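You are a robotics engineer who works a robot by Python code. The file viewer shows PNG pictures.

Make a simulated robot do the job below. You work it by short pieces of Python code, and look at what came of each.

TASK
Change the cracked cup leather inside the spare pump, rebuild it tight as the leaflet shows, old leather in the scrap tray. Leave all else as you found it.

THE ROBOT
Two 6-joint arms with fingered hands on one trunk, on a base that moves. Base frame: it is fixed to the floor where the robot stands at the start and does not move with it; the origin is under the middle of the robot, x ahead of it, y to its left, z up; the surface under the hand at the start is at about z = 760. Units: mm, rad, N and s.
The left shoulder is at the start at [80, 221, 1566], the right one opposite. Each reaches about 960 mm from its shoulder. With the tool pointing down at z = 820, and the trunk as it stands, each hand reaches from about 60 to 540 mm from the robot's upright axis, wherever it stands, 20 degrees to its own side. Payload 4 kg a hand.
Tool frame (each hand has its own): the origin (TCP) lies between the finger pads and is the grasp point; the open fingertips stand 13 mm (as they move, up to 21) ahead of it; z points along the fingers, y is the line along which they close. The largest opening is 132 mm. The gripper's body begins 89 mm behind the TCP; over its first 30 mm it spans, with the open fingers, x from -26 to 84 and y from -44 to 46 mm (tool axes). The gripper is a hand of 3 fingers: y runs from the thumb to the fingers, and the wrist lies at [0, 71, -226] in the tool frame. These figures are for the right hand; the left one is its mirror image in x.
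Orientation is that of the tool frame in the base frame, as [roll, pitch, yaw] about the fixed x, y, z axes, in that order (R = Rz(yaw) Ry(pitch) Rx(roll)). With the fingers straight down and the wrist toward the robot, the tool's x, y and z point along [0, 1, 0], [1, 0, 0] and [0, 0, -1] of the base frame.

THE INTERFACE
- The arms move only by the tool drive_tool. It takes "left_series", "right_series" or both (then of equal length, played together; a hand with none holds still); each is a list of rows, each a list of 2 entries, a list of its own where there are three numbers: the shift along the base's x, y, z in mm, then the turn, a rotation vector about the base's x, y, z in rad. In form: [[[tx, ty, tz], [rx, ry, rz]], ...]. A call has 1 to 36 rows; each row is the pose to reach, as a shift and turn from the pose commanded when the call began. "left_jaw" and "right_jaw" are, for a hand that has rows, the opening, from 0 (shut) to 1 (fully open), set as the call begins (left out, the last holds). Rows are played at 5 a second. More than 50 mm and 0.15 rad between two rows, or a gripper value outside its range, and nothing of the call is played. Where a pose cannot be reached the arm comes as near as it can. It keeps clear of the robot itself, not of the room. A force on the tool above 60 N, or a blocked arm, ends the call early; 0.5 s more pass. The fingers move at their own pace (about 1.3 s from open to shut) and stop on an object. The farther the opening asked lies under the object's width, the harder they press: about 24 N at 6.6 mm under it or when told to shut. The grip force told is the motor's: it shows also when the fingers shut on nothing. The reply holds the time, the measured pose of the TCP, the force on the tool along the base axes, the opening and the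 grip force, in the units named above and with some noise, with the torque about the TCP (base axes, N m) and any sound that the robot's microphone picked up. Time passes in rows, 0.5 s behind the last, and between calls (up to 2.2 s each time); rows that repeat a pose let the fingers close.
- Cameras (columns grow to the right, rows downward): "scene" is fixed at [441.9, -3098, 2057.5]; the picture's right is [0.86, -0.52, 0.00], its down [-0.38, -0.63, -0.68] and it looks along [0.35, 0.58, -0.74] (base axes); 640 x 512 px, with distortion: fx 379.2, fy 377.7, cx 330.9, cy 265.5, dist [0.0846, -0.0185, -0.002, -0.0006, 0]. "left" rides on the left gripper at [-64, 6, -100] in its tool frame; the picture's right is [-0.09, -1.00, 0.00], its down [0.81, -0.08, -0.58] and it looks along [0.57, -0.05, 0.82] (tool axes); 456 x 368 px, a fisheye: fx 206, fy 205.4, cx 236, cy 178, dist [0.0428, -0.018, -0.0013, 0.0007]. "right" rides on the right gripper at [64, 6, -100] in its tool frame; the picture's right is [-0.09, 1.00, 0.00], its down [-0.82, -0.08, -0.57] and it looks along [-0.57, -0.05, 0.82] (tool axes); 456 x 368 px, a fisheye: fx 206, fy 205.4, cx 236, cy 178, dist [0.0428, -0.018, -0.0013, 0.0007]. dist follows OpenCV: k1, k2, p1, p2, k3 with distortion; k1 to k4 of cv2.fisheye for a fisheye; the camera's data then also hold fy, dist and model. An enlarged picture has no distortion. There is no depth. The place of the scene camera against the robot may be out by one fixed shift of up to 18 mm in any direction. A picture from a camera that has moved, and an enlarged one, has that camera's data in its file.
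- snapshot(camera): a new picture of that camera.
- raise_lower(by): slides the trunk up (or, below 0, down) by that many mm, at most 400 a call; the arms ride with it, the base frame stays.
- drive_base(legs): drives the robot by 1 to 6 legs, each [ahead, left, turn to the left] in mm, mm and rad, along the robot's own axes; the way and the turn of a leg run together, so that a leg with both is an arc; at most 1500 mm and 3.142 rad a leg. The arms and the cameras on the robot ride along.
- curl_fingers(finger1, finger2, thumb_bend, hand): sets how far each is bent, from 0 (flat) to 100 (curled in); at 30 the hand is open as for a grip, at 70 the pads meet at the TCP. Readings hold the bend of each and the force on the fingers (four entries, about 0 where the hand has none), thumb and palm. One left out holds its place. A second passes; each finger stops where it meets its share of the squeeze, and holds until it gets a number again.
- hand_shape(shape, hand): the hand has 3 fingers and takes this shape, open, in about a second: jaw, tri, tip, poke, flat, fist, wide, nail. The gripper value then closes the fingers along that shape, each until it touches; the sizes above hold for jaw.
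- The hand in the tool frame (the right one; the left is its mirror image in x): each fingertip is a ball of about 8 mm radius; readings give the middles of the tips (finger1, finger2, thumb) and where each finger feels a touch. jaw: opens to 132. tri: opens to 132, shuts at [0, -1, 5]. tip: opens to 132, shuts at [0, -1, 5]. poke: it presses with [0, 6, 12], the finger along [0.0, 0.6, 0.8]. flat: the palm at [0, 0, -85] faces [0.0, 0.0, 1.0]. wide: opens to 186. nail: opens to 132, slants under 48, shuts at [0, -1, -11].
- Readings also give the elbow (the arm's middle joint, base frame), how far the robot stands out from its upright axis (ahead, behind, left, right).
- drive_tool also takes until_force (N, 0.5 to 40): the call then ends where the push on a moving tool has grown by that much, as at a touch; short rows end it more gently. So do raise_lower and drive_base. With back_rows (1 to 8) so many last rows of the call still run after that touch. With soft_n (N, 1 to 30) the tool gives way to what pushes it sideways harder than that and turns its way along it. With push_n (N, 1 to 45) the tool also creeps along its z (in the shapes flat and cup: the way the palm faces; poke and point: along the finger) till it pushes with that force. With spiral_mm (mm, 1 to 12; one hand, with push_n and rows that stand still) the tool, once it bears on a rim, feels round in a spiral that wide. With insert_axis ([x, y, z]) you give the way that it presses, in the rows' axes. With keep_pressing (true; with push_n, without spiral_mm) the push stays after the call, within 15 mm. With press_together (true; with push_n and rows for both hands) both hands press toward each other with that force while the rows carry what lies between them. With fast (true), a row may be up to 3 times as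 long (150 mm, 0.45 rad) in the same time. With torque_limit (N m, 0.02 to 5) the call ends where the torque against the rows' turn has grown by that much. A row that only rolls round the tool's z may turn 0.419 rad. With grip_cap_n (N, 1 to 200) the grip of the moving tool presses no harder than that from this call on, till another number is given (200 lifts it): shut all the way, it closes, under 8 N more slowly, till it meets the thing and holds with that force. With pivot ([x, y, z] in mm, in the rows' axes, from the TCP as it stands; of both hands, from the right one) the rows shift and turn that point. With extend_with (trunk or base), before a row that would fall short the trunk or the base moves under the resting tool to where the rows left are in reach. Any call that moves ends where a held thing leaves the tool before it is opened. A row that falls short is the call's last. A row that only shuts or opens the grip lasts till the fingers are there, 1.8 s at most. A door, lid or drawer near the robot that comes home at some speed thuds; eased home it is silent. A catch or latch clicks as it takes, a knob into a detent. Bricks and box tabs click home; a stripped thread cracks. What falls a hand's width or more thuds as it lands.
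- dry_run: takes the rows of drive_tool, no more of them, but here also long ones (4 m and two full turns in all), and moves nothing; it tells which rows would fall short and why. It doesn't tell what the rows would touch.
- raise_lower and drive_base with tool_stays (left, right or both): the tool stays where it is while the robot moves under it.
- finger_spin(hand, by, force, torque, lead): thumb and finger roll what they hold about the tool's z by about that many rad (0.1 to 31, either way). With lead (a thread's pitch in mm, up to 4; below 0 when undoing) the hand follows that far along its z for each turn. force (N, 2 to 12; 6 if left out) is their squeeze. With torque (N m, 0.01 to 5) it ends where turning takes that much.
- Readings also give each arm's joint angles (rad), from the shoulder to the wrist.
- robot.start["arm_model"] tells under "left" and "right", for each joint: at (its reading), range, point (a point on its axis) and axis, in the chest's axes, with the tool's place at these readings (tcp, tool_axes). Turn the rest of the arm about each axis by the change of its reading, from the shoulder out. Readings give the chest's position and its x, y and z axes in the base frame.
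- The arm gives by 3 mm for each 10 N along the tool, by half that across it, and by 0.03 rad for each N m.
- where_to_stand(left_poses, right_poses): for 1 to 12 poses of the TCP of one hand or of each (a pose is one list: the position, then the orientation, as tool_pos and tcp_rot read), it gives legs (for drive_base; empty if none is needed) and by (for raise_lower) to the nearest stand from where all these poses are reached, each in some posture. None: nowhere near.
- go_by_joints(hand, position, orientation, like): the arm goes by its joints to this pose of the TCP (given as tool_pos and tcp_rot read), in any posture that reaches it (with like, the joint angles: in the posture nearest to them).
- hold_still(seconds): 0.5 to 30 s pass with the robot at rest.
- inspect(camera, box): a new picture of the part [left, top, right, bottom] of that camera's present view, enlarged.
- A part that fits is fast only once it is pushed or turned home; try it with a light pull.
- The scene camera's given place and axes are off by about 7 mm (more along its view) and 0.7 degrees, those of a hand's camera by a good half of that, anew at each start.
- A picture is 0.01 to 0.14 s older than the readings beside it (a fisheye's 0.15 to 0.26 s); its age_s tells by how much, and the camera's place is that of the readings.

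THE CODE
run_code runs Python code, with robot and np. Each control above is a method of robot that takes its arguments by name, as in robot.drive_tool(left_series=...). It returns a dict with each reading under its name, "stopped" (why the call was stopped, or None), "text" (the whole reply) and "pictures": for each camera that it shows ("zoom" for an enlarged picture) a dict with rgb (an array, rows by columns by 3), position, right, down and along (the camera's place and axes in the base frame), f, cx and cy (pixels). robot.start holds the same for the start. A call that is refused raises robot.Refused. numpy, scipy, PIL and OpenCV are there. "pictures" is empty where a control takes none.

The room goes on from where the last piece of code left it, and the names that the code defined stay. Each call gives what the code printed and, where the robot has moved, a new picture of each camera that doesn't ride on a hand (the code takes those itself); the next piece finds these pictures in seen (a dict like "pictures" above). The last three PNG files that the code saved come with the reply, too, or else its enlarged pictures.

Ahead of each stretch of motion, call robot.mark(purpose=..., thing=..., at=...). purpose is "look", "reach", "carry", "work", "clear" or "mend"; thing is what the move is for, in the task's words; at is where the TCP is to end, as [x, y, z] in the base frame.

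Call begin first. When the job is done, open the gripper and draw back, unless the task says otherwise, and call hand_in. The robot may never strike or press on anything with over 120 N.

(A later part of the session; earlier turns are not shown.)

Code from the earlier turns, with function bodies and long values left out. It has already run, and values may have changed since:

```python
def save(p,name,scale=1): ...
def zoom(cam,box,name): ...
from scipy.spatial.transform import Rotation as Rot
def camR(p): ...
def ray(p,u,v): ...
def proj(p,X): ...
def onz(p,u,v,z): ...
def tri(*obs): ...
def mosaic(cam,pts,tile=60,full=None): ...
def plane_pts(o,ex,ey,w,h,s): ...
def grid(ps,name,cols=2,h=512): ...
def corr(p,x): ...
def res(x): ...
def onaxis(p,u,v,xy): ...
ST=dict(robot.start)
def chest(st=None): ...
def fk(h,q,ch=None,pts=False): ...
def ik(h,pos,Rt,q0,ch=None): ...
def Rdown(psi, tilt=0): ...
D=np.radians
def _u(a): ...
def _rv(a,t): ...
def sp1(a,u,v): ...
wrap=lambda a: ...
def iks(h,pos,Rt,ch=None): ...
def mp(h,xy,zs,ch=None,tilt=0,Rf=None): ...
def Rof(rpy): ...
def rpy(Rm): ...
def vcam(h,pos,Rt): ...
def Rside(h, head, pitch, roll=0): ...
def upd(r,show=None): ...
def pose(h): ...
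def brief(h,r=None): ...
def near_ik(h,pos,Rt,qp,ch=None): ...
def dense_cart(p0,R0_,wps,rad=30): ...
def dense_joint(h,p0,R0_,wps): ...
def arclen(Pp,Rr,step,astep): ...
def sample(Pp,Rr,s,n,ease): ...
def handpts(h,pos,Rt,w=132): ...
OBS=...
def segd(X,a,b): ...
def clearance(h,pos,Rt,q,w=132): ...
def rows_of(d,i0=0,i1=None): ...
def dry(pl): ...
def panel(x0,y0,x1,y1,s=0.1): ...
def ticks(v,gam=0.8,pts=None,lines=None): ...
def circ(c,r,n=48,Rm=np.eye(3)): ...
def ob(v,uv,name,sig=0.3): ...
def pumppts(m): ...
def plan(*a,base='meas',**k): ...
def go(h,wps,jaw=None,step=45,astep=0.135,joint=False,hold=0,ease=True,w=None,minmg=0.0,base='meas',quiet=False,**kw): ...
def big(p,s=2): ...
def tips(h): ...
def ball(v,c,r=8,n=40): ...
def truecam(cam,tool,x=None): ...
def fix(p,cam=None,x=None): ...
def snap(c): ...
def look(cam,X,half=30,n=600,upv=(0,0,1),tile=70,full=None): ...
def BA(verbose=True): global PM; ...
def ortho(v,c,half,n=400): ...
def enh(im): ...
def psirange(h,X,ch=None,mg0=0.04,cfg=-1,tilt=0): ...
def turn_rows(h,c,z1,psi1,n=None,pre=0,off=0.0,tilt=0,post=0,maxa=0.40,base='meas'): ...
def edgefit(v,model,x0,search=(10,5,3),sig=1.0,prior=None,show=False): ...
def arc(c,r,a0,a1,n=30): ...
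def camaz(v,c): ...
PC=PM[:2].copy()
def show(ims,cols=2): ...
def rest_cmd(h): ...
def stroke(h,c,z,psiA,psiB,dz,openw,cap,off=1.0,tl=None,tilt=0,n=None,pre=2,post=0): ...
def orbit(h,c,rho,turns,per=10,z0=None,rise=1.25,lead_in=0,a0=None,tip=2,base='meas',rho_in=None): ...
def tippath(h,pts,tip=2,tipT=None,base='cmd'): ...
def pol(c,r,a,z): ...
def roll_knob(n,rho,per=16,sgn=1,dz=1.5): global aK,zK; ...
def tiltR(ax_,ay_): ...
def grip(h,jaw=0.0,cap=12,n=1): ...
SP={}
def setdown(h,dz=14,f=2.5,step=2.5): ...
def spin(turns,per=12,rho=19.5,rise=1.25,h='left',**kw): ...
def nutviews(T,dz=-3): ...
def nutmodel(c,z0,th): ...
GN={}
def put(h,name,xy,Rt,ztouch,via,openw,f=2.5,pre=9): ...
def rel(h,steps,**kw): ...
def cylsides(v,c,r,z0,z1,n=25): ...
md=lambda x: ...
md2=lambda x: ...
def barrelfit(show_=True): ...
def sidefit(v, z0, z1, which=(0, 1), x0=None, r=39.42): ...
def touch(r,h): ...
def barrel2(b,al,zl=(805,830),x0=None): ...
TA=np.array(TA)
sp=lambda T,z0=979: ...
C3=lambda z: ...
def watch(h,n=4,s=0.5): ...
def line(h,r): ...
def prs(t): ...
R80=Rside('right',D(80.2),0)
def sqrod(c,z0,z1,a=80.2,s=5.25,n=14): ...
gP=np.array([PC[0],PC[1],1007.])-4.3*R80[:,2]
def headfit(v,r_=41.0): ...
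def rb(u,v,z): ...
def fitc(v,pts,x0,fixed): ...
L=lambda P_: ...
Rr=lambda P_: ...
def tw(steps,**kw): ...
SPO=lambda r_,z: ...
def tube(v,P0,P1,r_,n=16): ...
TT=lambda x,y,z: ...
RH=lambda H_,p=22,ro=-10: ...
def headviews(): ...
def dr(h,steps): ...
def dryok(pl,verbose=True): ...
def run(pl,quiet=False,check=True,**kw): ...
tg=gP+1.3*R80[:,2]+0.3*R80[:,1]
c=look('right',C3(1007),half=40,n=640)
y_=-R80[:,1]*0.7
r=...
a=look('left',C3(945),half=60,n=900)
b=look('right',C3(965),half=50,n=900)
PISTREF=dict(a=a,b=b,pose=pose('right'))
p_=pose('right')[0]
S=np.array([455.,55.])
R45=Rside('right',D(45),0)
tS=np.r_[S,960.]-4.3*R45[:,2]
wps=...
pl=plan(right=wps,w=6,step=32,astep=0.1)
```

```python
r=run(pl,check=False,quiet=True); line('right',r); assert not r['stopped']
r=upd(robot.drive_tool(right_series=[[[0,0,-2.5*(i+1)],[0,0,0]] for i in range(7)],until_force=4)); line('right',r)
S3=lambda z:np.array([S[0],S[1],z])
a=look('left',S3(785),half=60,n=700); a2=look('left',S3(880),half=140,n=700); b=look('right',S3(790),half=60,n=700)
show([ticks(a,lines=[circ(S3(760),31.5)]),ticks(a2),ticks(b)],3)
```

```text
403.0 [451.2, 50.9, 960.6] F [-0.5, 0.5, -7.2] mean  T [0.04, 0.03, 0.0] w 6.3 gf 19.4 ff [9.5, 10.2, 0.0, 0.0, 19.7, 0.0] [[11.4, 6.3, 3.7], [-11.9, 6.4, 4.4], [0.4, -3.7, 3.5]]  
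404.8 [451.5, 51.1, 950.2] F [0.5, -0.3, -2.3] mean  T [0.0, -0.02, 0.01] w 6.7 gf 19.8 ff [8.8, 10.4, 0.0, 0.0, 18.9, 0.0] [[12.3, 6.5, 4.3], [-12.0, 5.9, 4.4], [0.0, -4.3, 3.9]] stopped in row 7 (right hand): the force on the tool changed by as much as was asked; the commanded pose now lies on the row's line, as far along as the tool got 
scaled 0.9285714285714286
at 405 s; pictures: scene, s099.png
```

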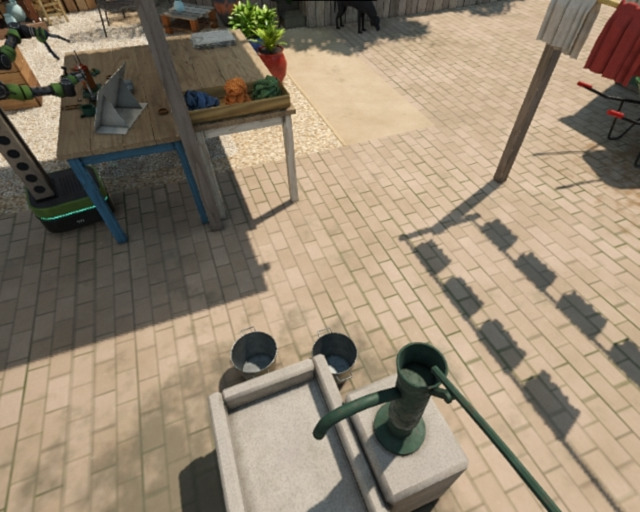

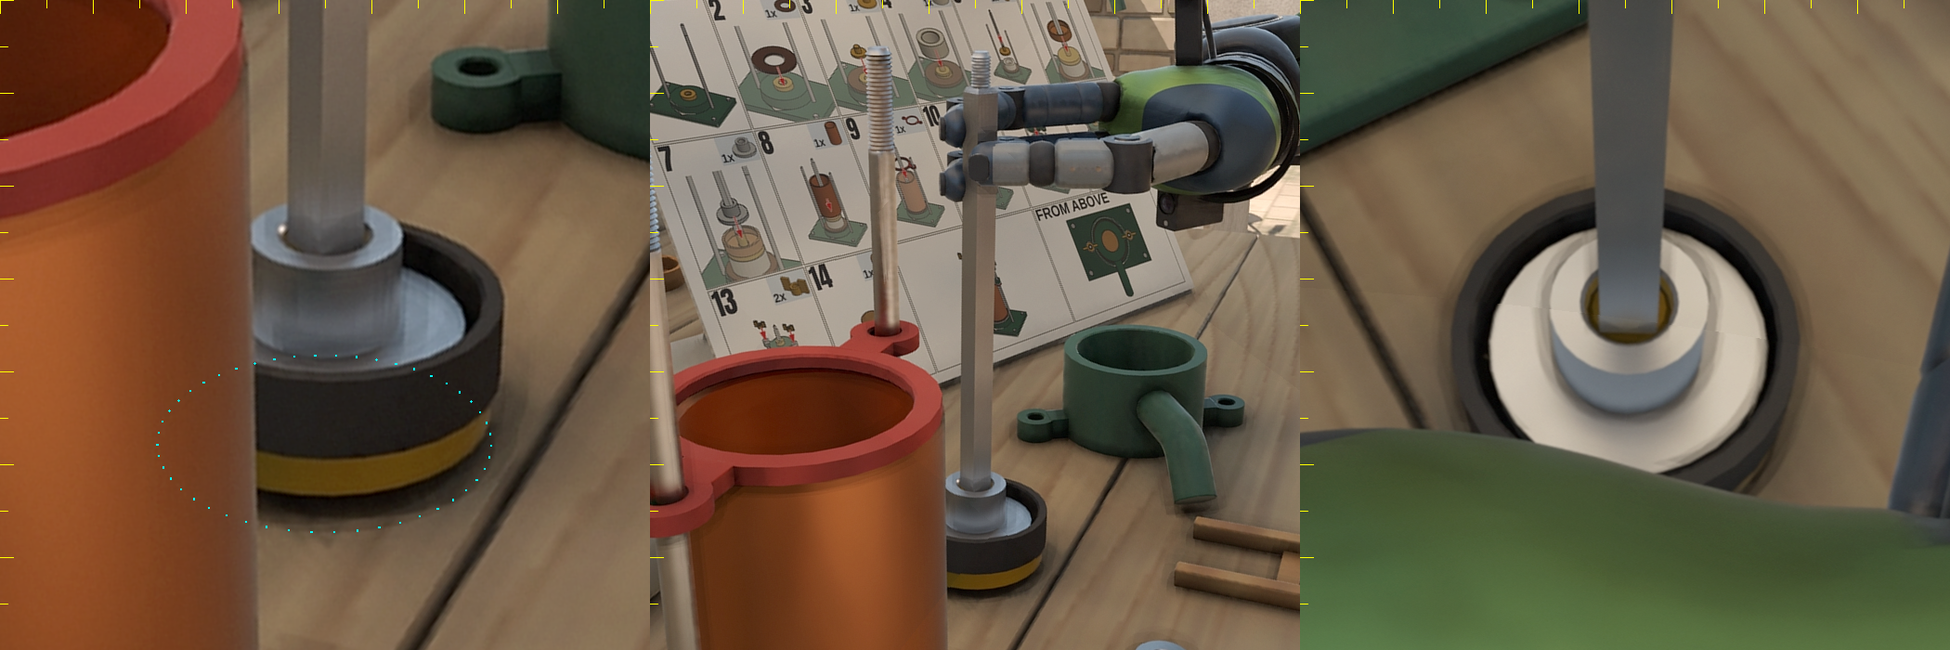

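```python
va=PISTREF['a']; az=camaz(va,PC)
def nearfit(v,c,r_,z0,span=60,free_r=False):
    az=camaz(v,c); lat=np.array([-np.sin(az),np.cos(az)])
    x,e_=edgefit(v,lambda x:[arc(np.r_[np.array(c[:2])+lat*x[1],x[0]],r_,az-D(span),az+D(span),40)],[z0,0],search=(14,7,3)); return x.round(2),round(e_,2)
print('gasket top',nearfit(va,PC,41,921.5,45),'disc bottom',nearfit(va,PC,31.5,947,45),'disc top',nearfit(va,PC,32.5,955.5,45),'lip',nearfit(va,PC,32.5,973.5,45), PISTREF['pose'][0])
a=look('left',S3(772),half=42,n=900)
hd=np.array([397.5,-108.]); a2=look('left',np.r_[hd,775],half=75,n=900)
print('now: disc bottom',edgefit(a,lambda x:[arc(S3(x[0]),31.5,camaz(a,S)-D(15),camaz(a,S)+D(60),40)],[768],search=(14,7,3)))
print('head bottom',edgefit(a2,lambda x:[arc(np.r_[hd,x[0]],41,camaz(a2,hd)-D(45),camaz(a2,hd)+D(25),40)],[762],search=(18,7,3)))
show([ticks(a,gam=0.45),ticks(a2,gam=0.6,lines=[circ(np.r_[hd,760],41),circ(np.r_[hd,810],41)])],2)
```

```text
gasket top (array([921.21,  -1.89]), 0.37) disc bottom (array([944.75,  -1.79]), 0.5) disc top (array([952.9 ,  -0.94]), 0.24) lip (array([972.37,  -5.39]), 0.8) [ 467.7  232.2 1130.2]
now: disc bottom (array([767.82]), 0.5017639602433187)
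head bottom (array([763.11]), 2.139356620111416)
at 405 s; pictures: s100.png
```

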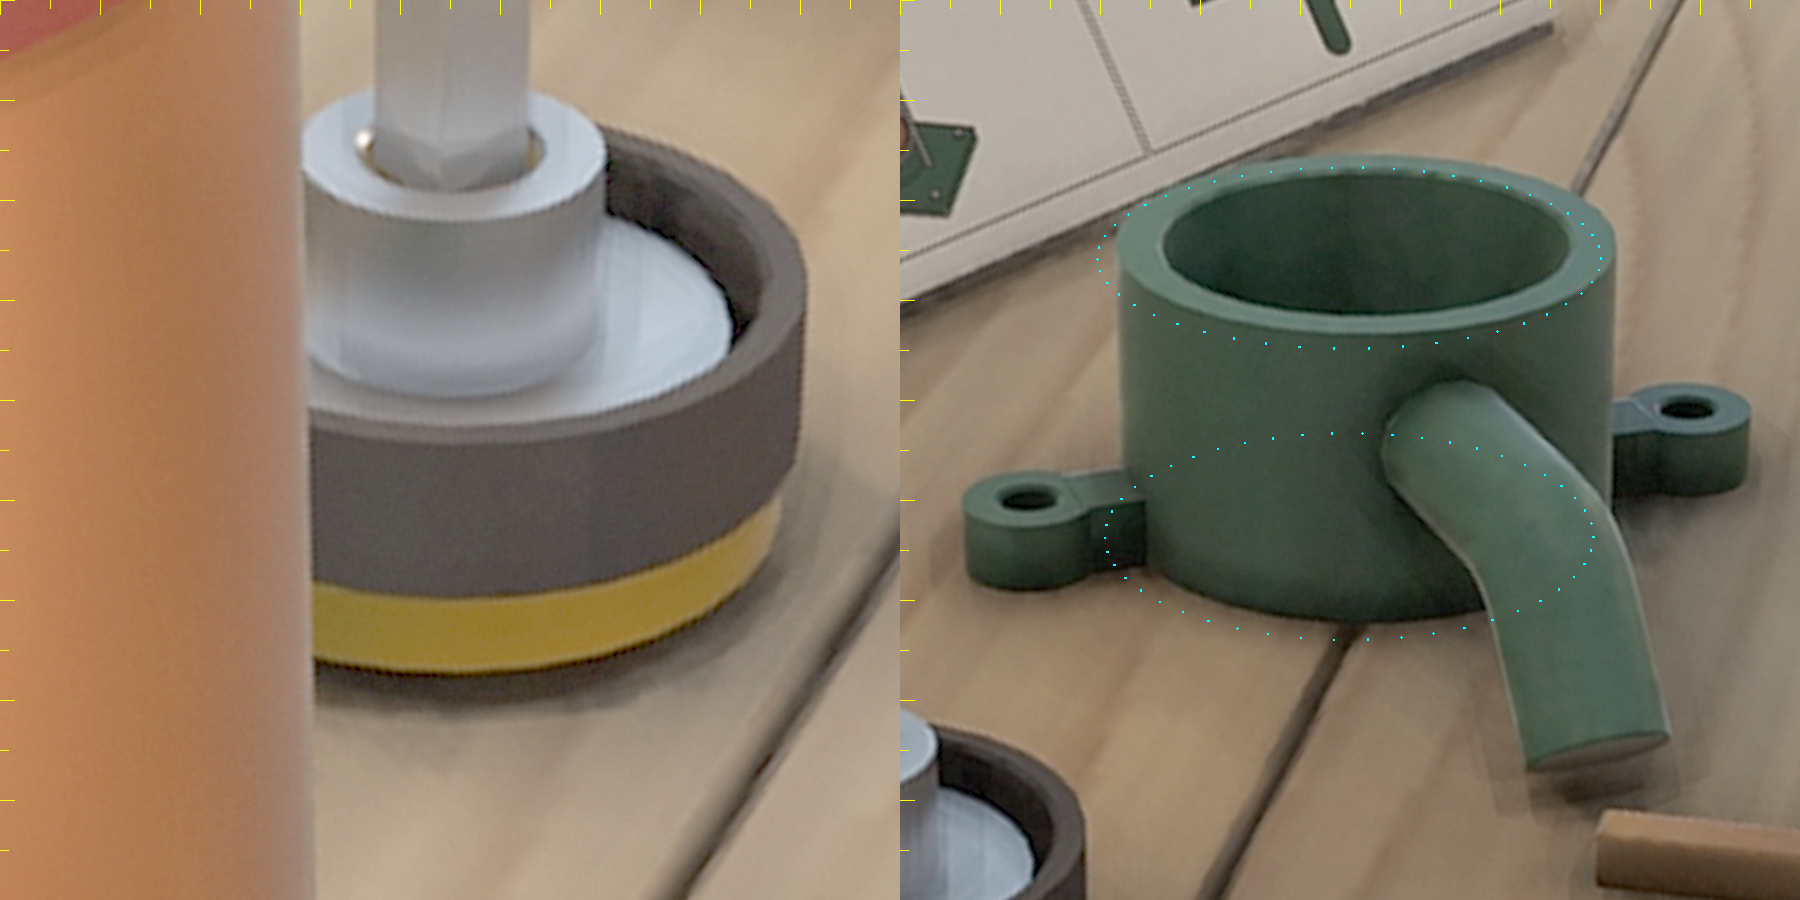

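```python
r=upd(robot.drive_tool(right_series=[[[0,0,-0.7],[0,0,0]]]*2)); line('right',r)
SP['piston']=pose('right')
robot.mark(purpose='clear',thing='piston',at=[float(x) for x in SP['piston'][0]-30*R45[:,2]])
c0=look('right',S3(950),half=35,n=600)
r=upd(robot.drive_tool(right_series=[[[0,0,0],[0,0,0]]],right_jaw=16/132)); line('right',r)
r=watch('right',1)
c=look('right',S3(950),half=35,n=600); a2=look('left',S3(880),half=140,n=600)
show([ticks(c0),ticks(c),ticks(a2,lines=[np.array([S3(z) for z in range(760,1000,10)])])],3)
```

```text
405.3 [451.2, 51.2, 950.2] F [0.4, -0.1, -2.6] mean  T [-0.01, 0.0, 0.0] w 6.7 gf 19.9 ff [8.9, 10.4, 0.0, 0.0, 19.0, 0.0] [[12.8, 6.0, 4.6], [-11.8, 6.1, 5.4], [0.4, -3.6, 4.1]]  
406.6 [450.9, 52.1, 948.8] F [0.7, 0.4, -1.0] mean [0.33, 0.21, -0.72] T [0.0, -0.02, 0.01] w 15.4 gf 0.1 ff [0.0, 0.0, 0.0, 0.1, 0.0, 0.0]   
407.1 [450.9, 52.1, 948.8] F [-0.1, 0.6, -0.6] mean [0.08, -0.27, -0.23] T [0.04, 0.02, 0.0] w 15.7 gf 0.1 ff [0.0, 0.0, 0.0, 0.0, 0.0, 0.0]
at 407 s; pictures: scene, s101.png
```

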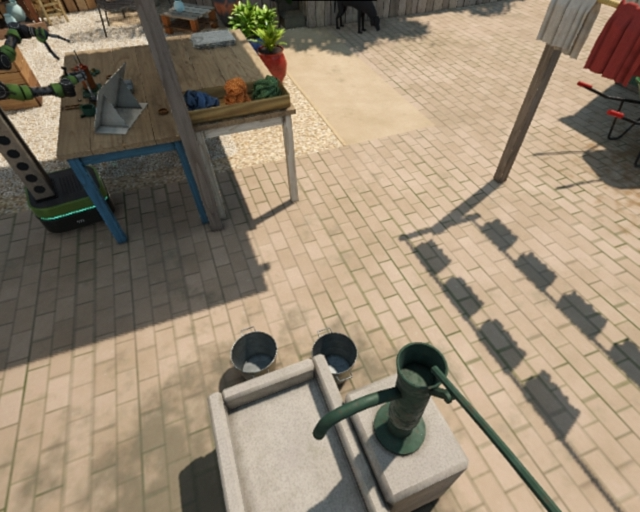

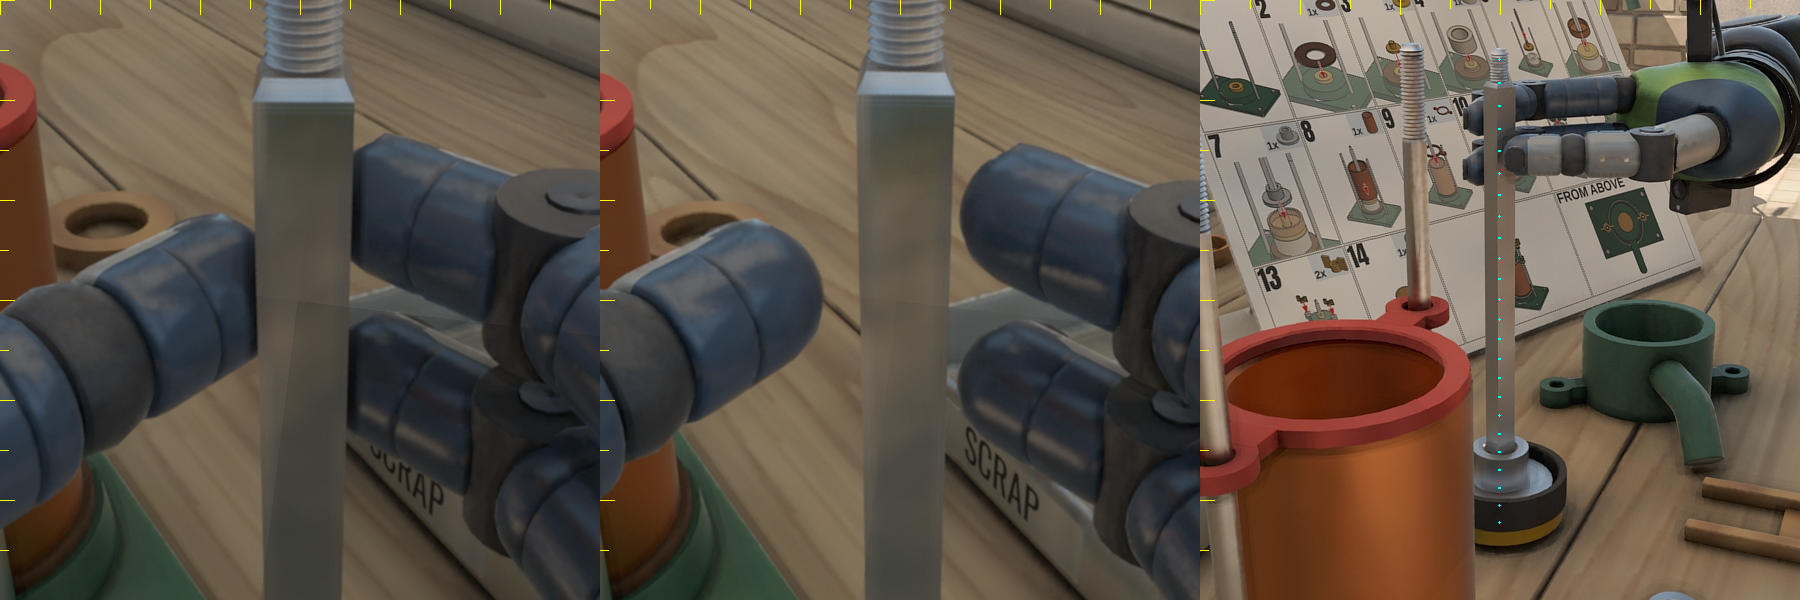

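```python
RF=Rside('right',D(2),D(36),D(-12)); MF=np.array([-6,-0.3,4.3])
def at(c3,R_,M_): return np.array(c3,float)-R_@M_
print(RF.round(3), (RF@np.array([-12,37.6,1.5])).round(1))
OBS['piston']=(S3(760),S3(993),7)
Rm_=Rot.from_matrix([R45,RF]).mean([0.5,0.5]).as_matrix()
wps=[(at(S3(890),Rm_,np.array([-3,0,16.])),Rm_,30),(at(S3(835),RF,MF),RF,10),(at(S3(815),RF,MF),RF)]
robot.mark(purpose='reach',thing='follower',at=[float(x) for x in at(S3(796.5),RF,MF)])
r=go('right',wps,jaw=36/132,step=30,astep=0.11)
upd(robot.hold_still(seconds=0.5)); brief('right')
def pviews(z,half=45,extra=None,zc=None):
    a=look('left',S3(zc or z),half=half+10,n=800); b=look('right',S3(zc or z),half=half,n=800)
    m=[circ(S3(802),14.25),circ(S3(789.5),32.5,80)] if extra is None else extra
    show([ticks(a,gam=0.6,lines=m+[ball(a,t) for t in tips('right')]),ticks(b,gam=0.6,lines=m+[ball(b,t) for t in tips('right')])],2); print((tips('right')-S3(0)).round(1)); return a,b
a,b=pviews(800)
```

```text
[[ 0.57  0.16  0.81]
 [ 0.23 -0.97  0.03]
 [ 0.79  0.17 -0.59]] [  0.3 -39.3  -4.1]
right rows 11 min margin 0.75@5 max dq 0.33 q [-0.78 -0.22  0.    1.67  0.21 -0.49  1.63] {'piston': 9, 'table': 45}
right t 410.5 pos [452.8  55.6 823.8] rpy [163.7 -52.3  22.2] F [-0.9, -0.2, -0.1] T [-0.03, -0.01, 0.01] w 35.2 gf 0.1 ff [0.0, 0.0, 0.0, 0.0, 0.0, 0.0] | stopped: None
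   ["right joints allow a turn about the tool's z of: [0.349, -5.585]", 'stops so far: 2, the hardest at 91 N']
right t 411.0 pos [453.   55.6 823.7] rpy [163.7 -52.3  22.2] F [0.2, 0.7, -0.3] T [0.02, 0.01, 0.01] w 35.2 gf 0.1 ff [0.0, 0.1, 0.0, 0.0, 0.1, 0.0] | stopped: None
[[ 13.2 -21.7 834.9]
 [ -0.7 -27.6 815.7]
 [ -3.   26.6 817.4]]
at 411 s; pictures: scene, s102.png
```

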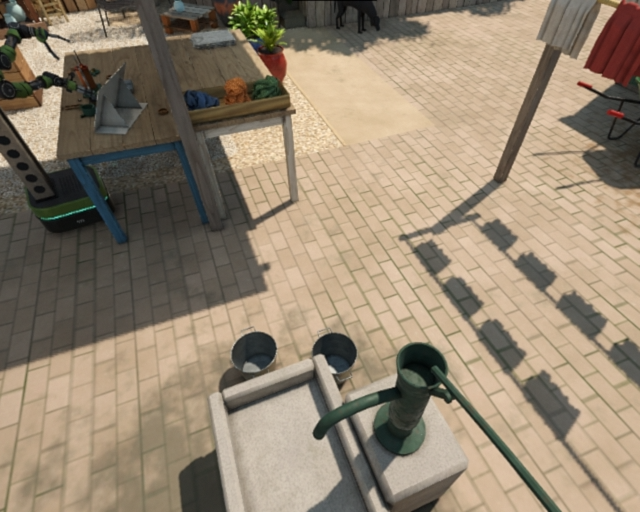

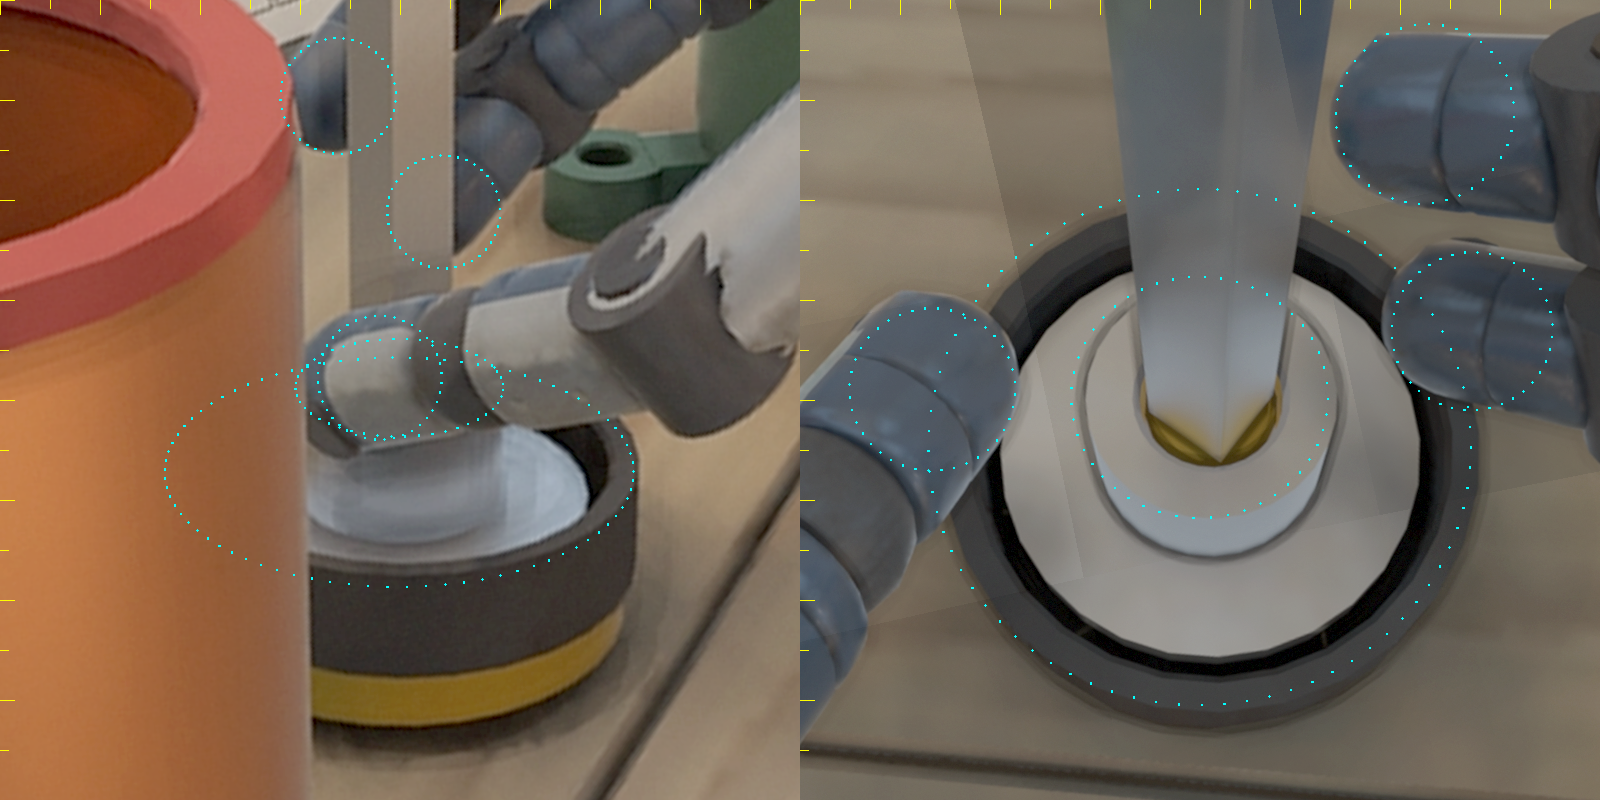

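```python
p_=pose('right')[0]
r=go('right',[(p_+[0.9,-0.7,-18],RF)],step=6,jaw=32/132,until_force=3,quiet=True,hold=1); line('right',r)
a,b=pviews(800,half=40)
```

```text
412.4 [455.9, 53.5, 804.9] F [1.3, 0.5, 0.1] mean  T [-0.02, 0.01, -0.02] w 31.4 gf 0.1 ff [0.1, 0.0, 0.0, 0.0, 0.1, 0.0]   
[[ 15.3 -21.7 815.9]
 [  1.5 -27.5 796.8]
 [  0.8  22.9 798. ]]
at 412 s; pictures: scene, s103.png
```

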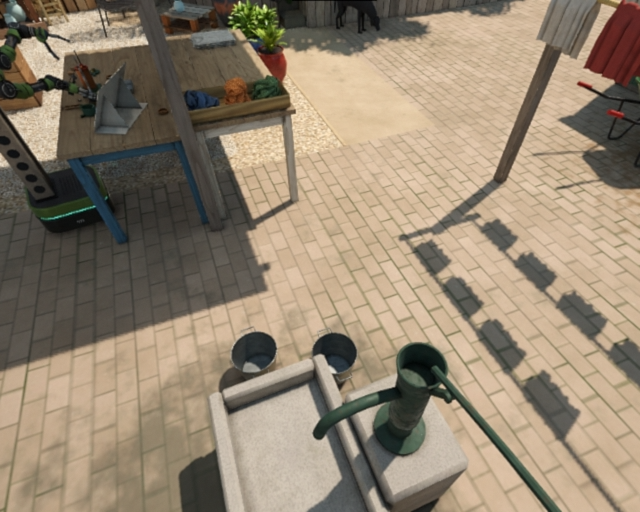

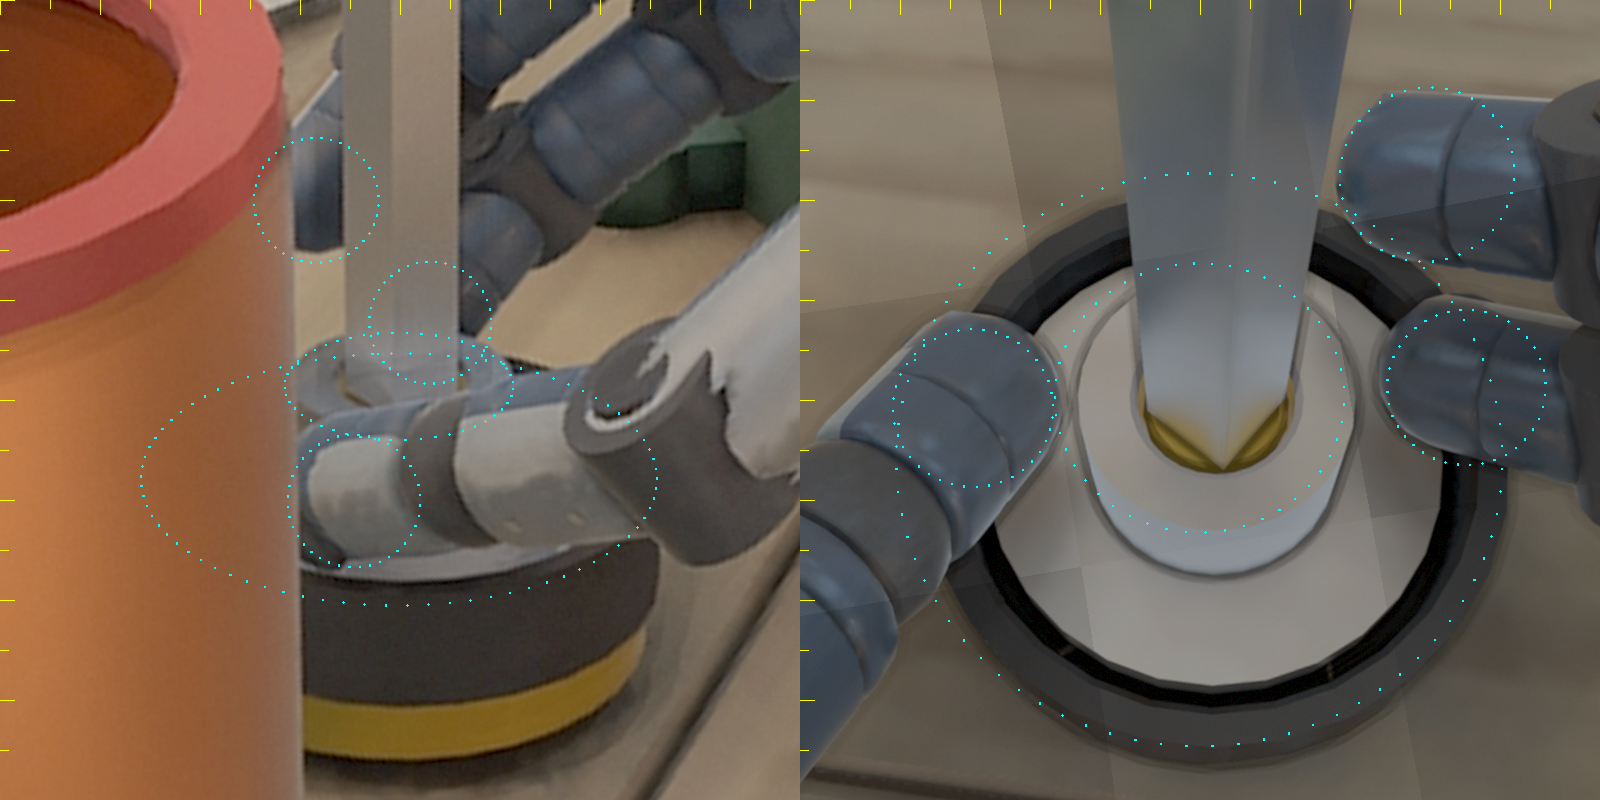

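```python
r=upd(robot.drive_tool(right_series=[[[-1.1,0,-0.4],[0,0,0]],[[-1.1,0,-0.9],[0,0,0]],[[-1.1,0,-0.9],[0,0,0]],[[-1.1,0,-0.9],[0,0,0]]],right_jaw=18/132,grip_cap_n=9)); line('right',r)
r=watch('right',1); print(ST['right_fingertips'])
a,b=pviews(800,half=40)
```

```text
413.6 [454.4, 55.1, 804.7] F [0.2, 1.8, 0.0] mean [0.79, 1.18, 0.09] T [-0.01, -0.03, 0.02] w 22.0 gf 9.2 ff [0.1, 5.3, 0.0, 0.0, 7.0, 0.0] [-, [-9.6, 14.9, 5.4], [-3.4, -12.8, 1.8]]  
414.1 [454.5, 55.0, 804.8] F [0.9, 2.8, 0.7] mean [0.33, 1.56, -0.29] T [-0.03, -0.04, -0.02] w 22.0 gf 9.3 ff [0.0, 5.4, 0.0, 0.0, 6.9, 0.1] [-, [-10.7, 13.9, 5.0], [-2.9, -12.6, 1.8]]  
[[12.2, 13.9, 3.3], [-12.4, 19.7, 4.6], [-0.6, -19.2, 4.3]]
[[ 11.3 -10.6 814.9]
 [ -0.7 -21.9 795.7]
 [ -0.4  18.6 798.5]]
at 414 s; pictures: scene, s104.png
```

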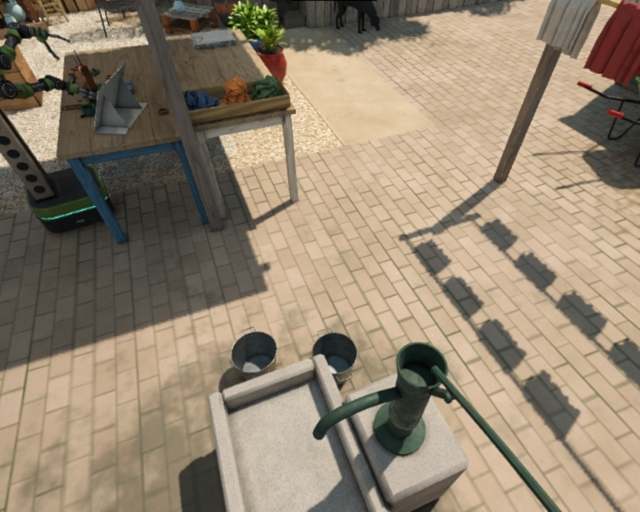

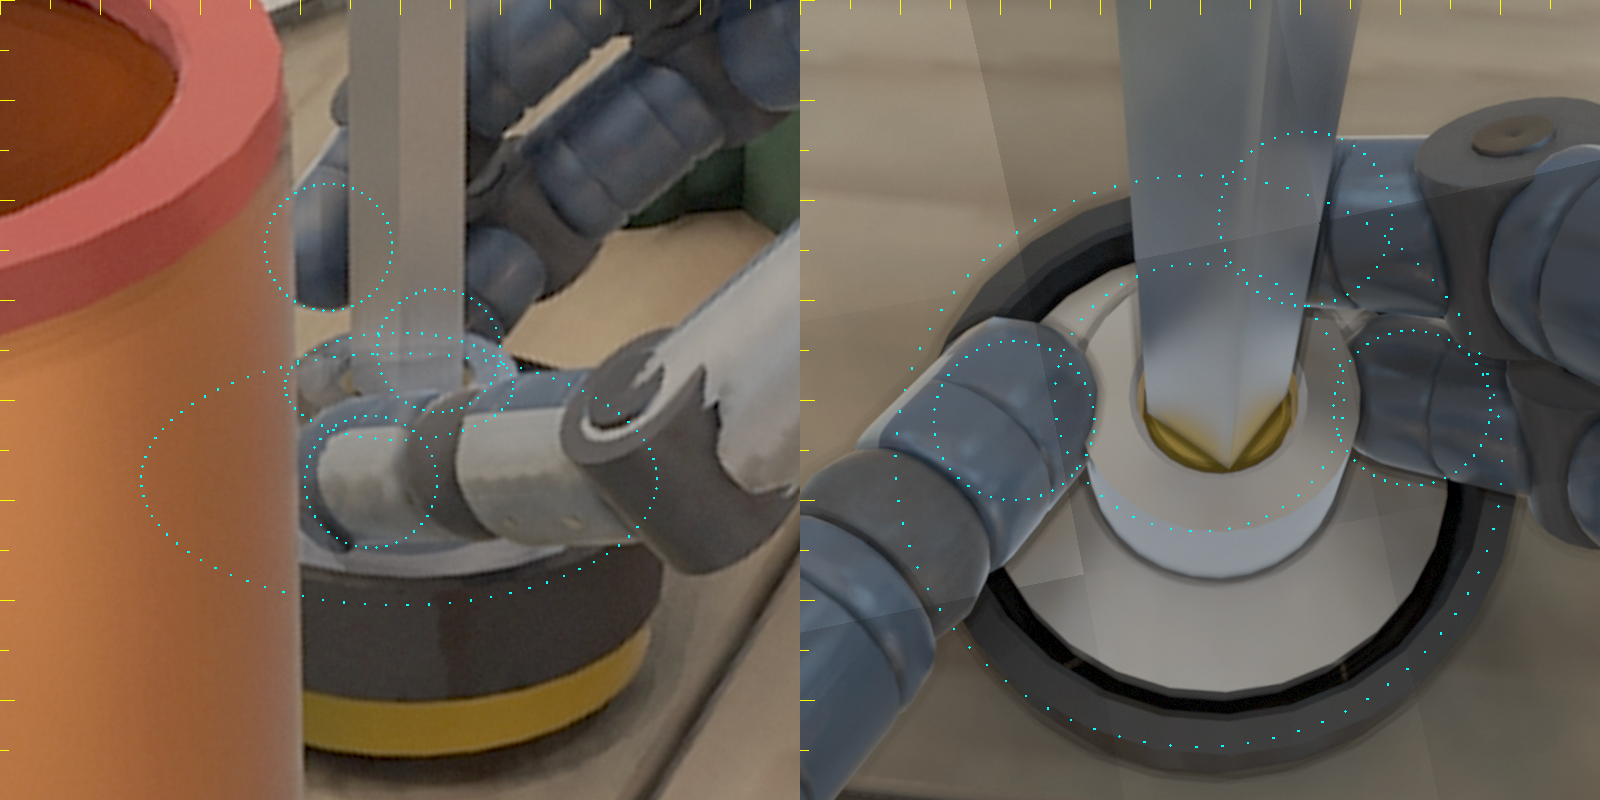

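```python
GN['follower']=pose('right')
robot.mark(purpose='carry',thing='follower',at=[455.,55.,1030.])
r=upd(robot.drive_tool(right_series=[[[0,0.3,z_],[0,0,0]] for z_ in (1.5,3.5,6,6,6)],until_force=4.0)); line('right',r); print(ST['right_fingertips'])
a,b=pviews(800,half=40)
```

```text
415.4 [454.7, 53.9, 804.2] F [0.2, 0.4, -3.0] mean  T [0.0, -0.05, 0.01] w 21.7 gf 9.0 ff [0.0, 5.5, 0.0, 0.1, 5.8, 0.0] [-, [-10.3, 14.6, 6.1], [-3.6, -12.0, 2.6]] stopped in row 4 (right hand): the force on the tool changed by as much as was asked; the commanded pose now lies on the row's line, as far along as the tool got 
[[12.2, 13.9, 3.3], [-12.2, 20.2, 5.5], [0.4, -17.9, 2.8]]
[[ 11.5 -11.7 814.3]
 [  0.4 -23.4 794.8]
 [ -0.6  16.5 799.8]]
at 415 s; pictures: scene, s105.png
```

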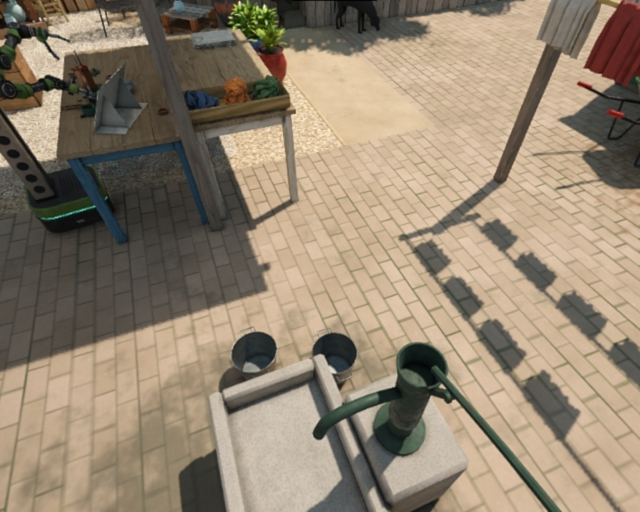

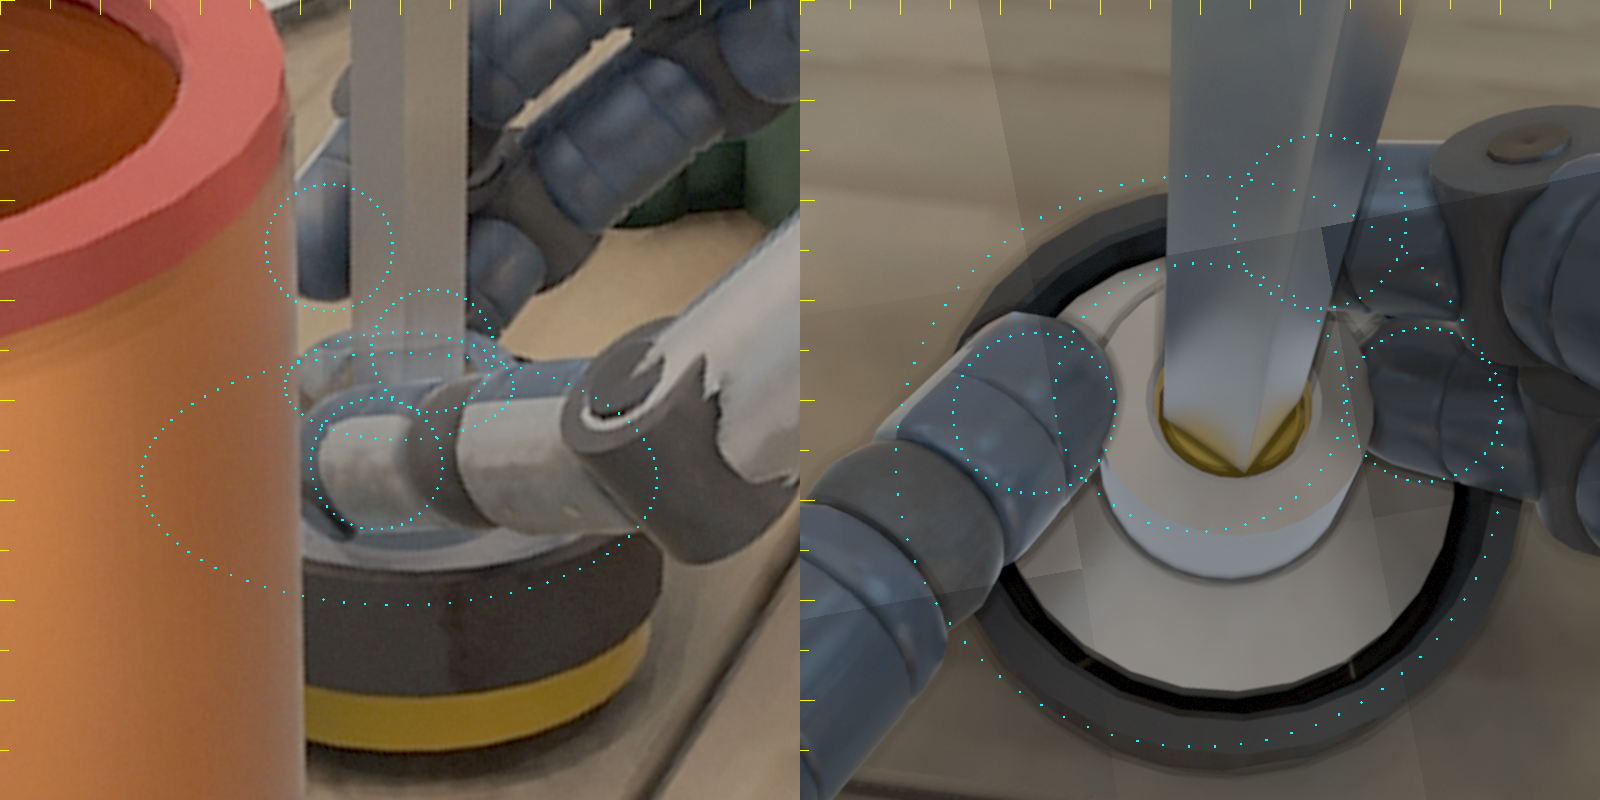

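```python
r=upd(robot.drive_tool(right_series=[[[0,0.3,-0.8],[0,0,0]],[[0,0.5,-1.4],[0,0,0]],[[0,0.5,-1.4],[0,0,0]]])); line('right',r)
ql=np.array(ST['left_joint angles'])
for Hh in (-30,-42,-50):
    for pit in (0,10):
        q,mg=near_ik('left',S3(955),Rside('left',D(Hh),D(pit)),ql); print(Hh,pit,q.round(2),round(mg,2))
RLh=Rside('left',D(-42),0)
gL=S3(957)-4.3*RLh[:,2]
wps=[(np.array([335,300,1000.]),Rside('left',D(-28),D(25)),60),(gL-130*RLh[:,2]+[0,0,10],Rside('left',D(-42),D(4)),40),(gL-35*RLh[:,2],RLh)]
pl=plan(left=wps,w=60); print(dryok(pl))
for i in range(len(pl['left']['P'])):
    X1,r1=handpts('left',pl['left']['P'][i],pl['left']['R'][i],80); X2,r2=handpts('right',*pose('right'),22)
    print(i,pl['left']['P'][i].round(0),(np.linalg.norm(X1[:,None]-X2[None],axis=2)-r1[:,None]-r2[None]).min().round(0))
```

```text
416.2 [455.1, 54.8, 802.5] F [0.5, 0.2, 0.4] mean  T [-0.03, -0.02, -0.03] w 20.4 gf 8.8 ff [0.0, 6.6, 0.0, 0.1, 7.1, 0.0] [-, [-9.8, 14.1, 6.0], [-1.8, -12.0, 1.5]]  
-30 0 [ 0.04 -0.4   0.    1.77  1.63 -1.27 -0.2 ] 0.74
-30 10 [ 0.03 -0.42  0.    1.9   1.46 -1.26  0.07] 0.66
-42 0 [ 0.15 -0.29  0.    1.69  1.57 -1.58 -0.16] 0.43
-42 10 [ 0.14 -0.31  0.    1.82  1.44 -1.57  0.06] 0.44
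-50 0 [ 0.18 -0.21  0.    1.63  1.54 -1.75 -0.15] 0.25
-50 10 [ 0.17 -0.22  0.    1.76  1.43 -1.75  0.05] 0.26
left rows 21 min margin -0.35@13 max dq 0.20 q [ 0.28 -0.35  0.    1.75  1.55 -1.71 -0.17] {'pump': 52, 'rodA': 17, 'piston': 35}
['left hand would fall short: row 9, 10, 11, 12, 13, 14, 15, 16, 17, 18, 19, 20, 21 (row 9: joint 5 at its end (1 is at the shoulder); short by 5.0 mm and 0.07 rad; another posture of the arm reaches the last pose; with extend_with the robot looks for a place from which the rows are in reach)']
False
0 [410. 416. 984.] 310.0
1 [404. 407. 985.] 306.0
2 [398. 398. 987.] 303.0
3 [393. 389. 988.] 291.0
4 [387. 381. 989.] 278.0
5 [382. 373. 990.] 267.0
6 [377. 365. 991.] 256.0
7 [372. 357. 992.] 246.0
8 [367. 350. 993.] 235.0
9 [362. 342. 994.] 225.0
10 [357. 333. 995.] 216.0
11 [351. 325. 997.] 207.0
12 [346. 316. 998.] 199.0
13 [340. 305. 998.] 189.0
14 [339. 274. 994.] 162.0
15 [344. 232. 985.] 125.0
16 [349. 190. 977.] 89.0
17 [361. 149. 968.] 53.0
18 [387. 116. 962.] 32.0
19 [413.  93. 959.] 19.0
20 [426.  81. 957.] 16.0
at 416 s; pictures: scene
```

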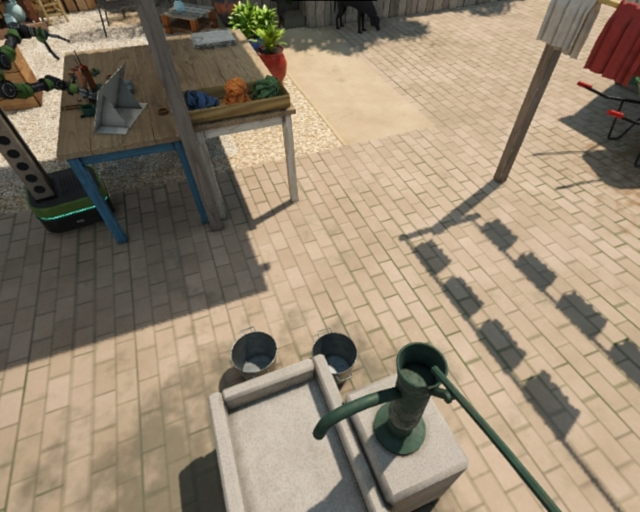

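```python
RLh=Rside('left',D(-42),D(5)); gL=S3(960)-4.3*RLh[:,2]
qL=[0.15,-0.29,0,1.75,1.5,-1.58,-0.05]
def hh(pl,wl_=80,wr_=22):
    out=[]
    n=len(next(iter(pl.values()))['P'])
    for i in range(n):
        pl_,Rl_=(pl['left']['P'][i],pl['left']['R'][i]) if 'left' in pl else pose('left'); pr_,Rr_=(pl['right']['P'][i],pl['right']['R'][i]) if 'right' in pl else pose('right')
        X1,r1=handpts('left',pl_,Rl_,wl_); X2,r2=handpts('right',pr_,Rr_,wr_); out.append(int((np.linalg.norm(X1[:,None]-X2[None],axis=2)-r1[:,None]-r2[None]).min()))
    return out
wps=[(np.array([375,150,1000.]),Rside('left',D(-25),D(12)),qL),(gL-35*RLh[:,2],RLh,qL)]
pl=plan(left=wps,w=100,joint=('left',),astep=0.14); print(dryok(pl),hh(pl,60))
for p1,R1_ in zip(pl['left']['P'],pl['left']['R']): print(p1.round(0),R1_[:,2].round(2),R1_[:,1].round(2),{k:round(v) for k,v in clearance('left',p1,R1_,np.array(qL),100).items() if v<50})
```

```text
left rows 18 min margin 0.27@14 max dq 0.17 q [ 0.27 -0.37  0.    1.83  1.49 -1.7  -0.05] {'pump': 50, 'rod': 46, 'rodA': 5, 'rodB': 48, 'piston': 51}
["left hand would fall short: row 6, 7, 8, 9, 10, 11, 12, 13, 14, 15, 16, 17, 18 (row 6: the arm would meet the robot's body; short by 15.0 mm and 0.122 rad; another posture of the arm reaches the last pose; with extend_with the robot looks for a place from which the rows are in reach)"]
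False [303, 287, 267, 242, 220, 199, 178, 160, 144, 129, 115, 101, 89, 80, 73, 48, 24, 18]
[405. 411. 972.] [ 0.62 -0.18 -0.76] [-0.75  0.16 -0.65] {}
[394. 393. 956.] [ 0.62 -0.14 -0.78] [-0.72  0.29 -0.63] {}
[385. 375. 945.] [ 0.62 -0.1  -0.78] [-0.68  0.42 -0.6 ] {}
[379. 357. 938.] [ 0.64 -0.08 -0.77] [-0.62  0.53 -0.57] {'rodB': 49}
[375. 339. 934.] [ 0.66 -0.06 -0.75] [-0.55  0.64 -0.54] {'rodB': 48}
[374. 322. 933.] [ 0.7  -0.05 -0.72] [-0.46  0.73 -0.5 ] {}
[373. 305. 935.] [ 0.73 -0.05 -0.68] [-0.37  0.81 -0.46] {'pump': 50}
[374. 287. 939.] [ 0.77 -0.06 -0.63] [-0.26  0.87 -0.41] {}
[375. 269. 945.] [ 0.81 -0.09 -0.58] [-0.16  0.92 -0.36] {}
[376. 251. 952.] [ 0.84 -0.12 -0.52] [-0.05  0.95 -0.3 ] {}
[378. 232. 961.] [ 0.87 -0.17 -0.46] [ 0.06  0.97 -0.24] {}
[379. 212. 971.] [ 0.89 -0.22 -0.39] [ 0.16  0.97 -0.17] {}
[379. 191. 981.] [ 0.9  -0.29 -0.32] [ 0.27  0.96 -0.11] {'rod': 48}
[377. 167. 992.] [ 0.9  -0.36 -0.25] [ 0.36  0.93 -0.04] {'rod': 46, 'rodA': 46}
[ 375.  141. 1001.] [ 0.88 -0.45 -0.19] [0.46 0.89 0.02] {'rodA': 32}
[393. 116. 986.] [ 0.82 -0.55 -0.13] [0.56 0.83 0.02] {'rodA': 11}
[415.  94. 970.] [ 0.77 -0.63 -0.1 ] [0.64 0.77 0.01] {'rodA': 7}
[426.  81. 963.] [ 0.74 -0.67 -0.09] [0.67 0.74 0.  ] {'rodA': 5}
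at 416 s; pictures: scene
```

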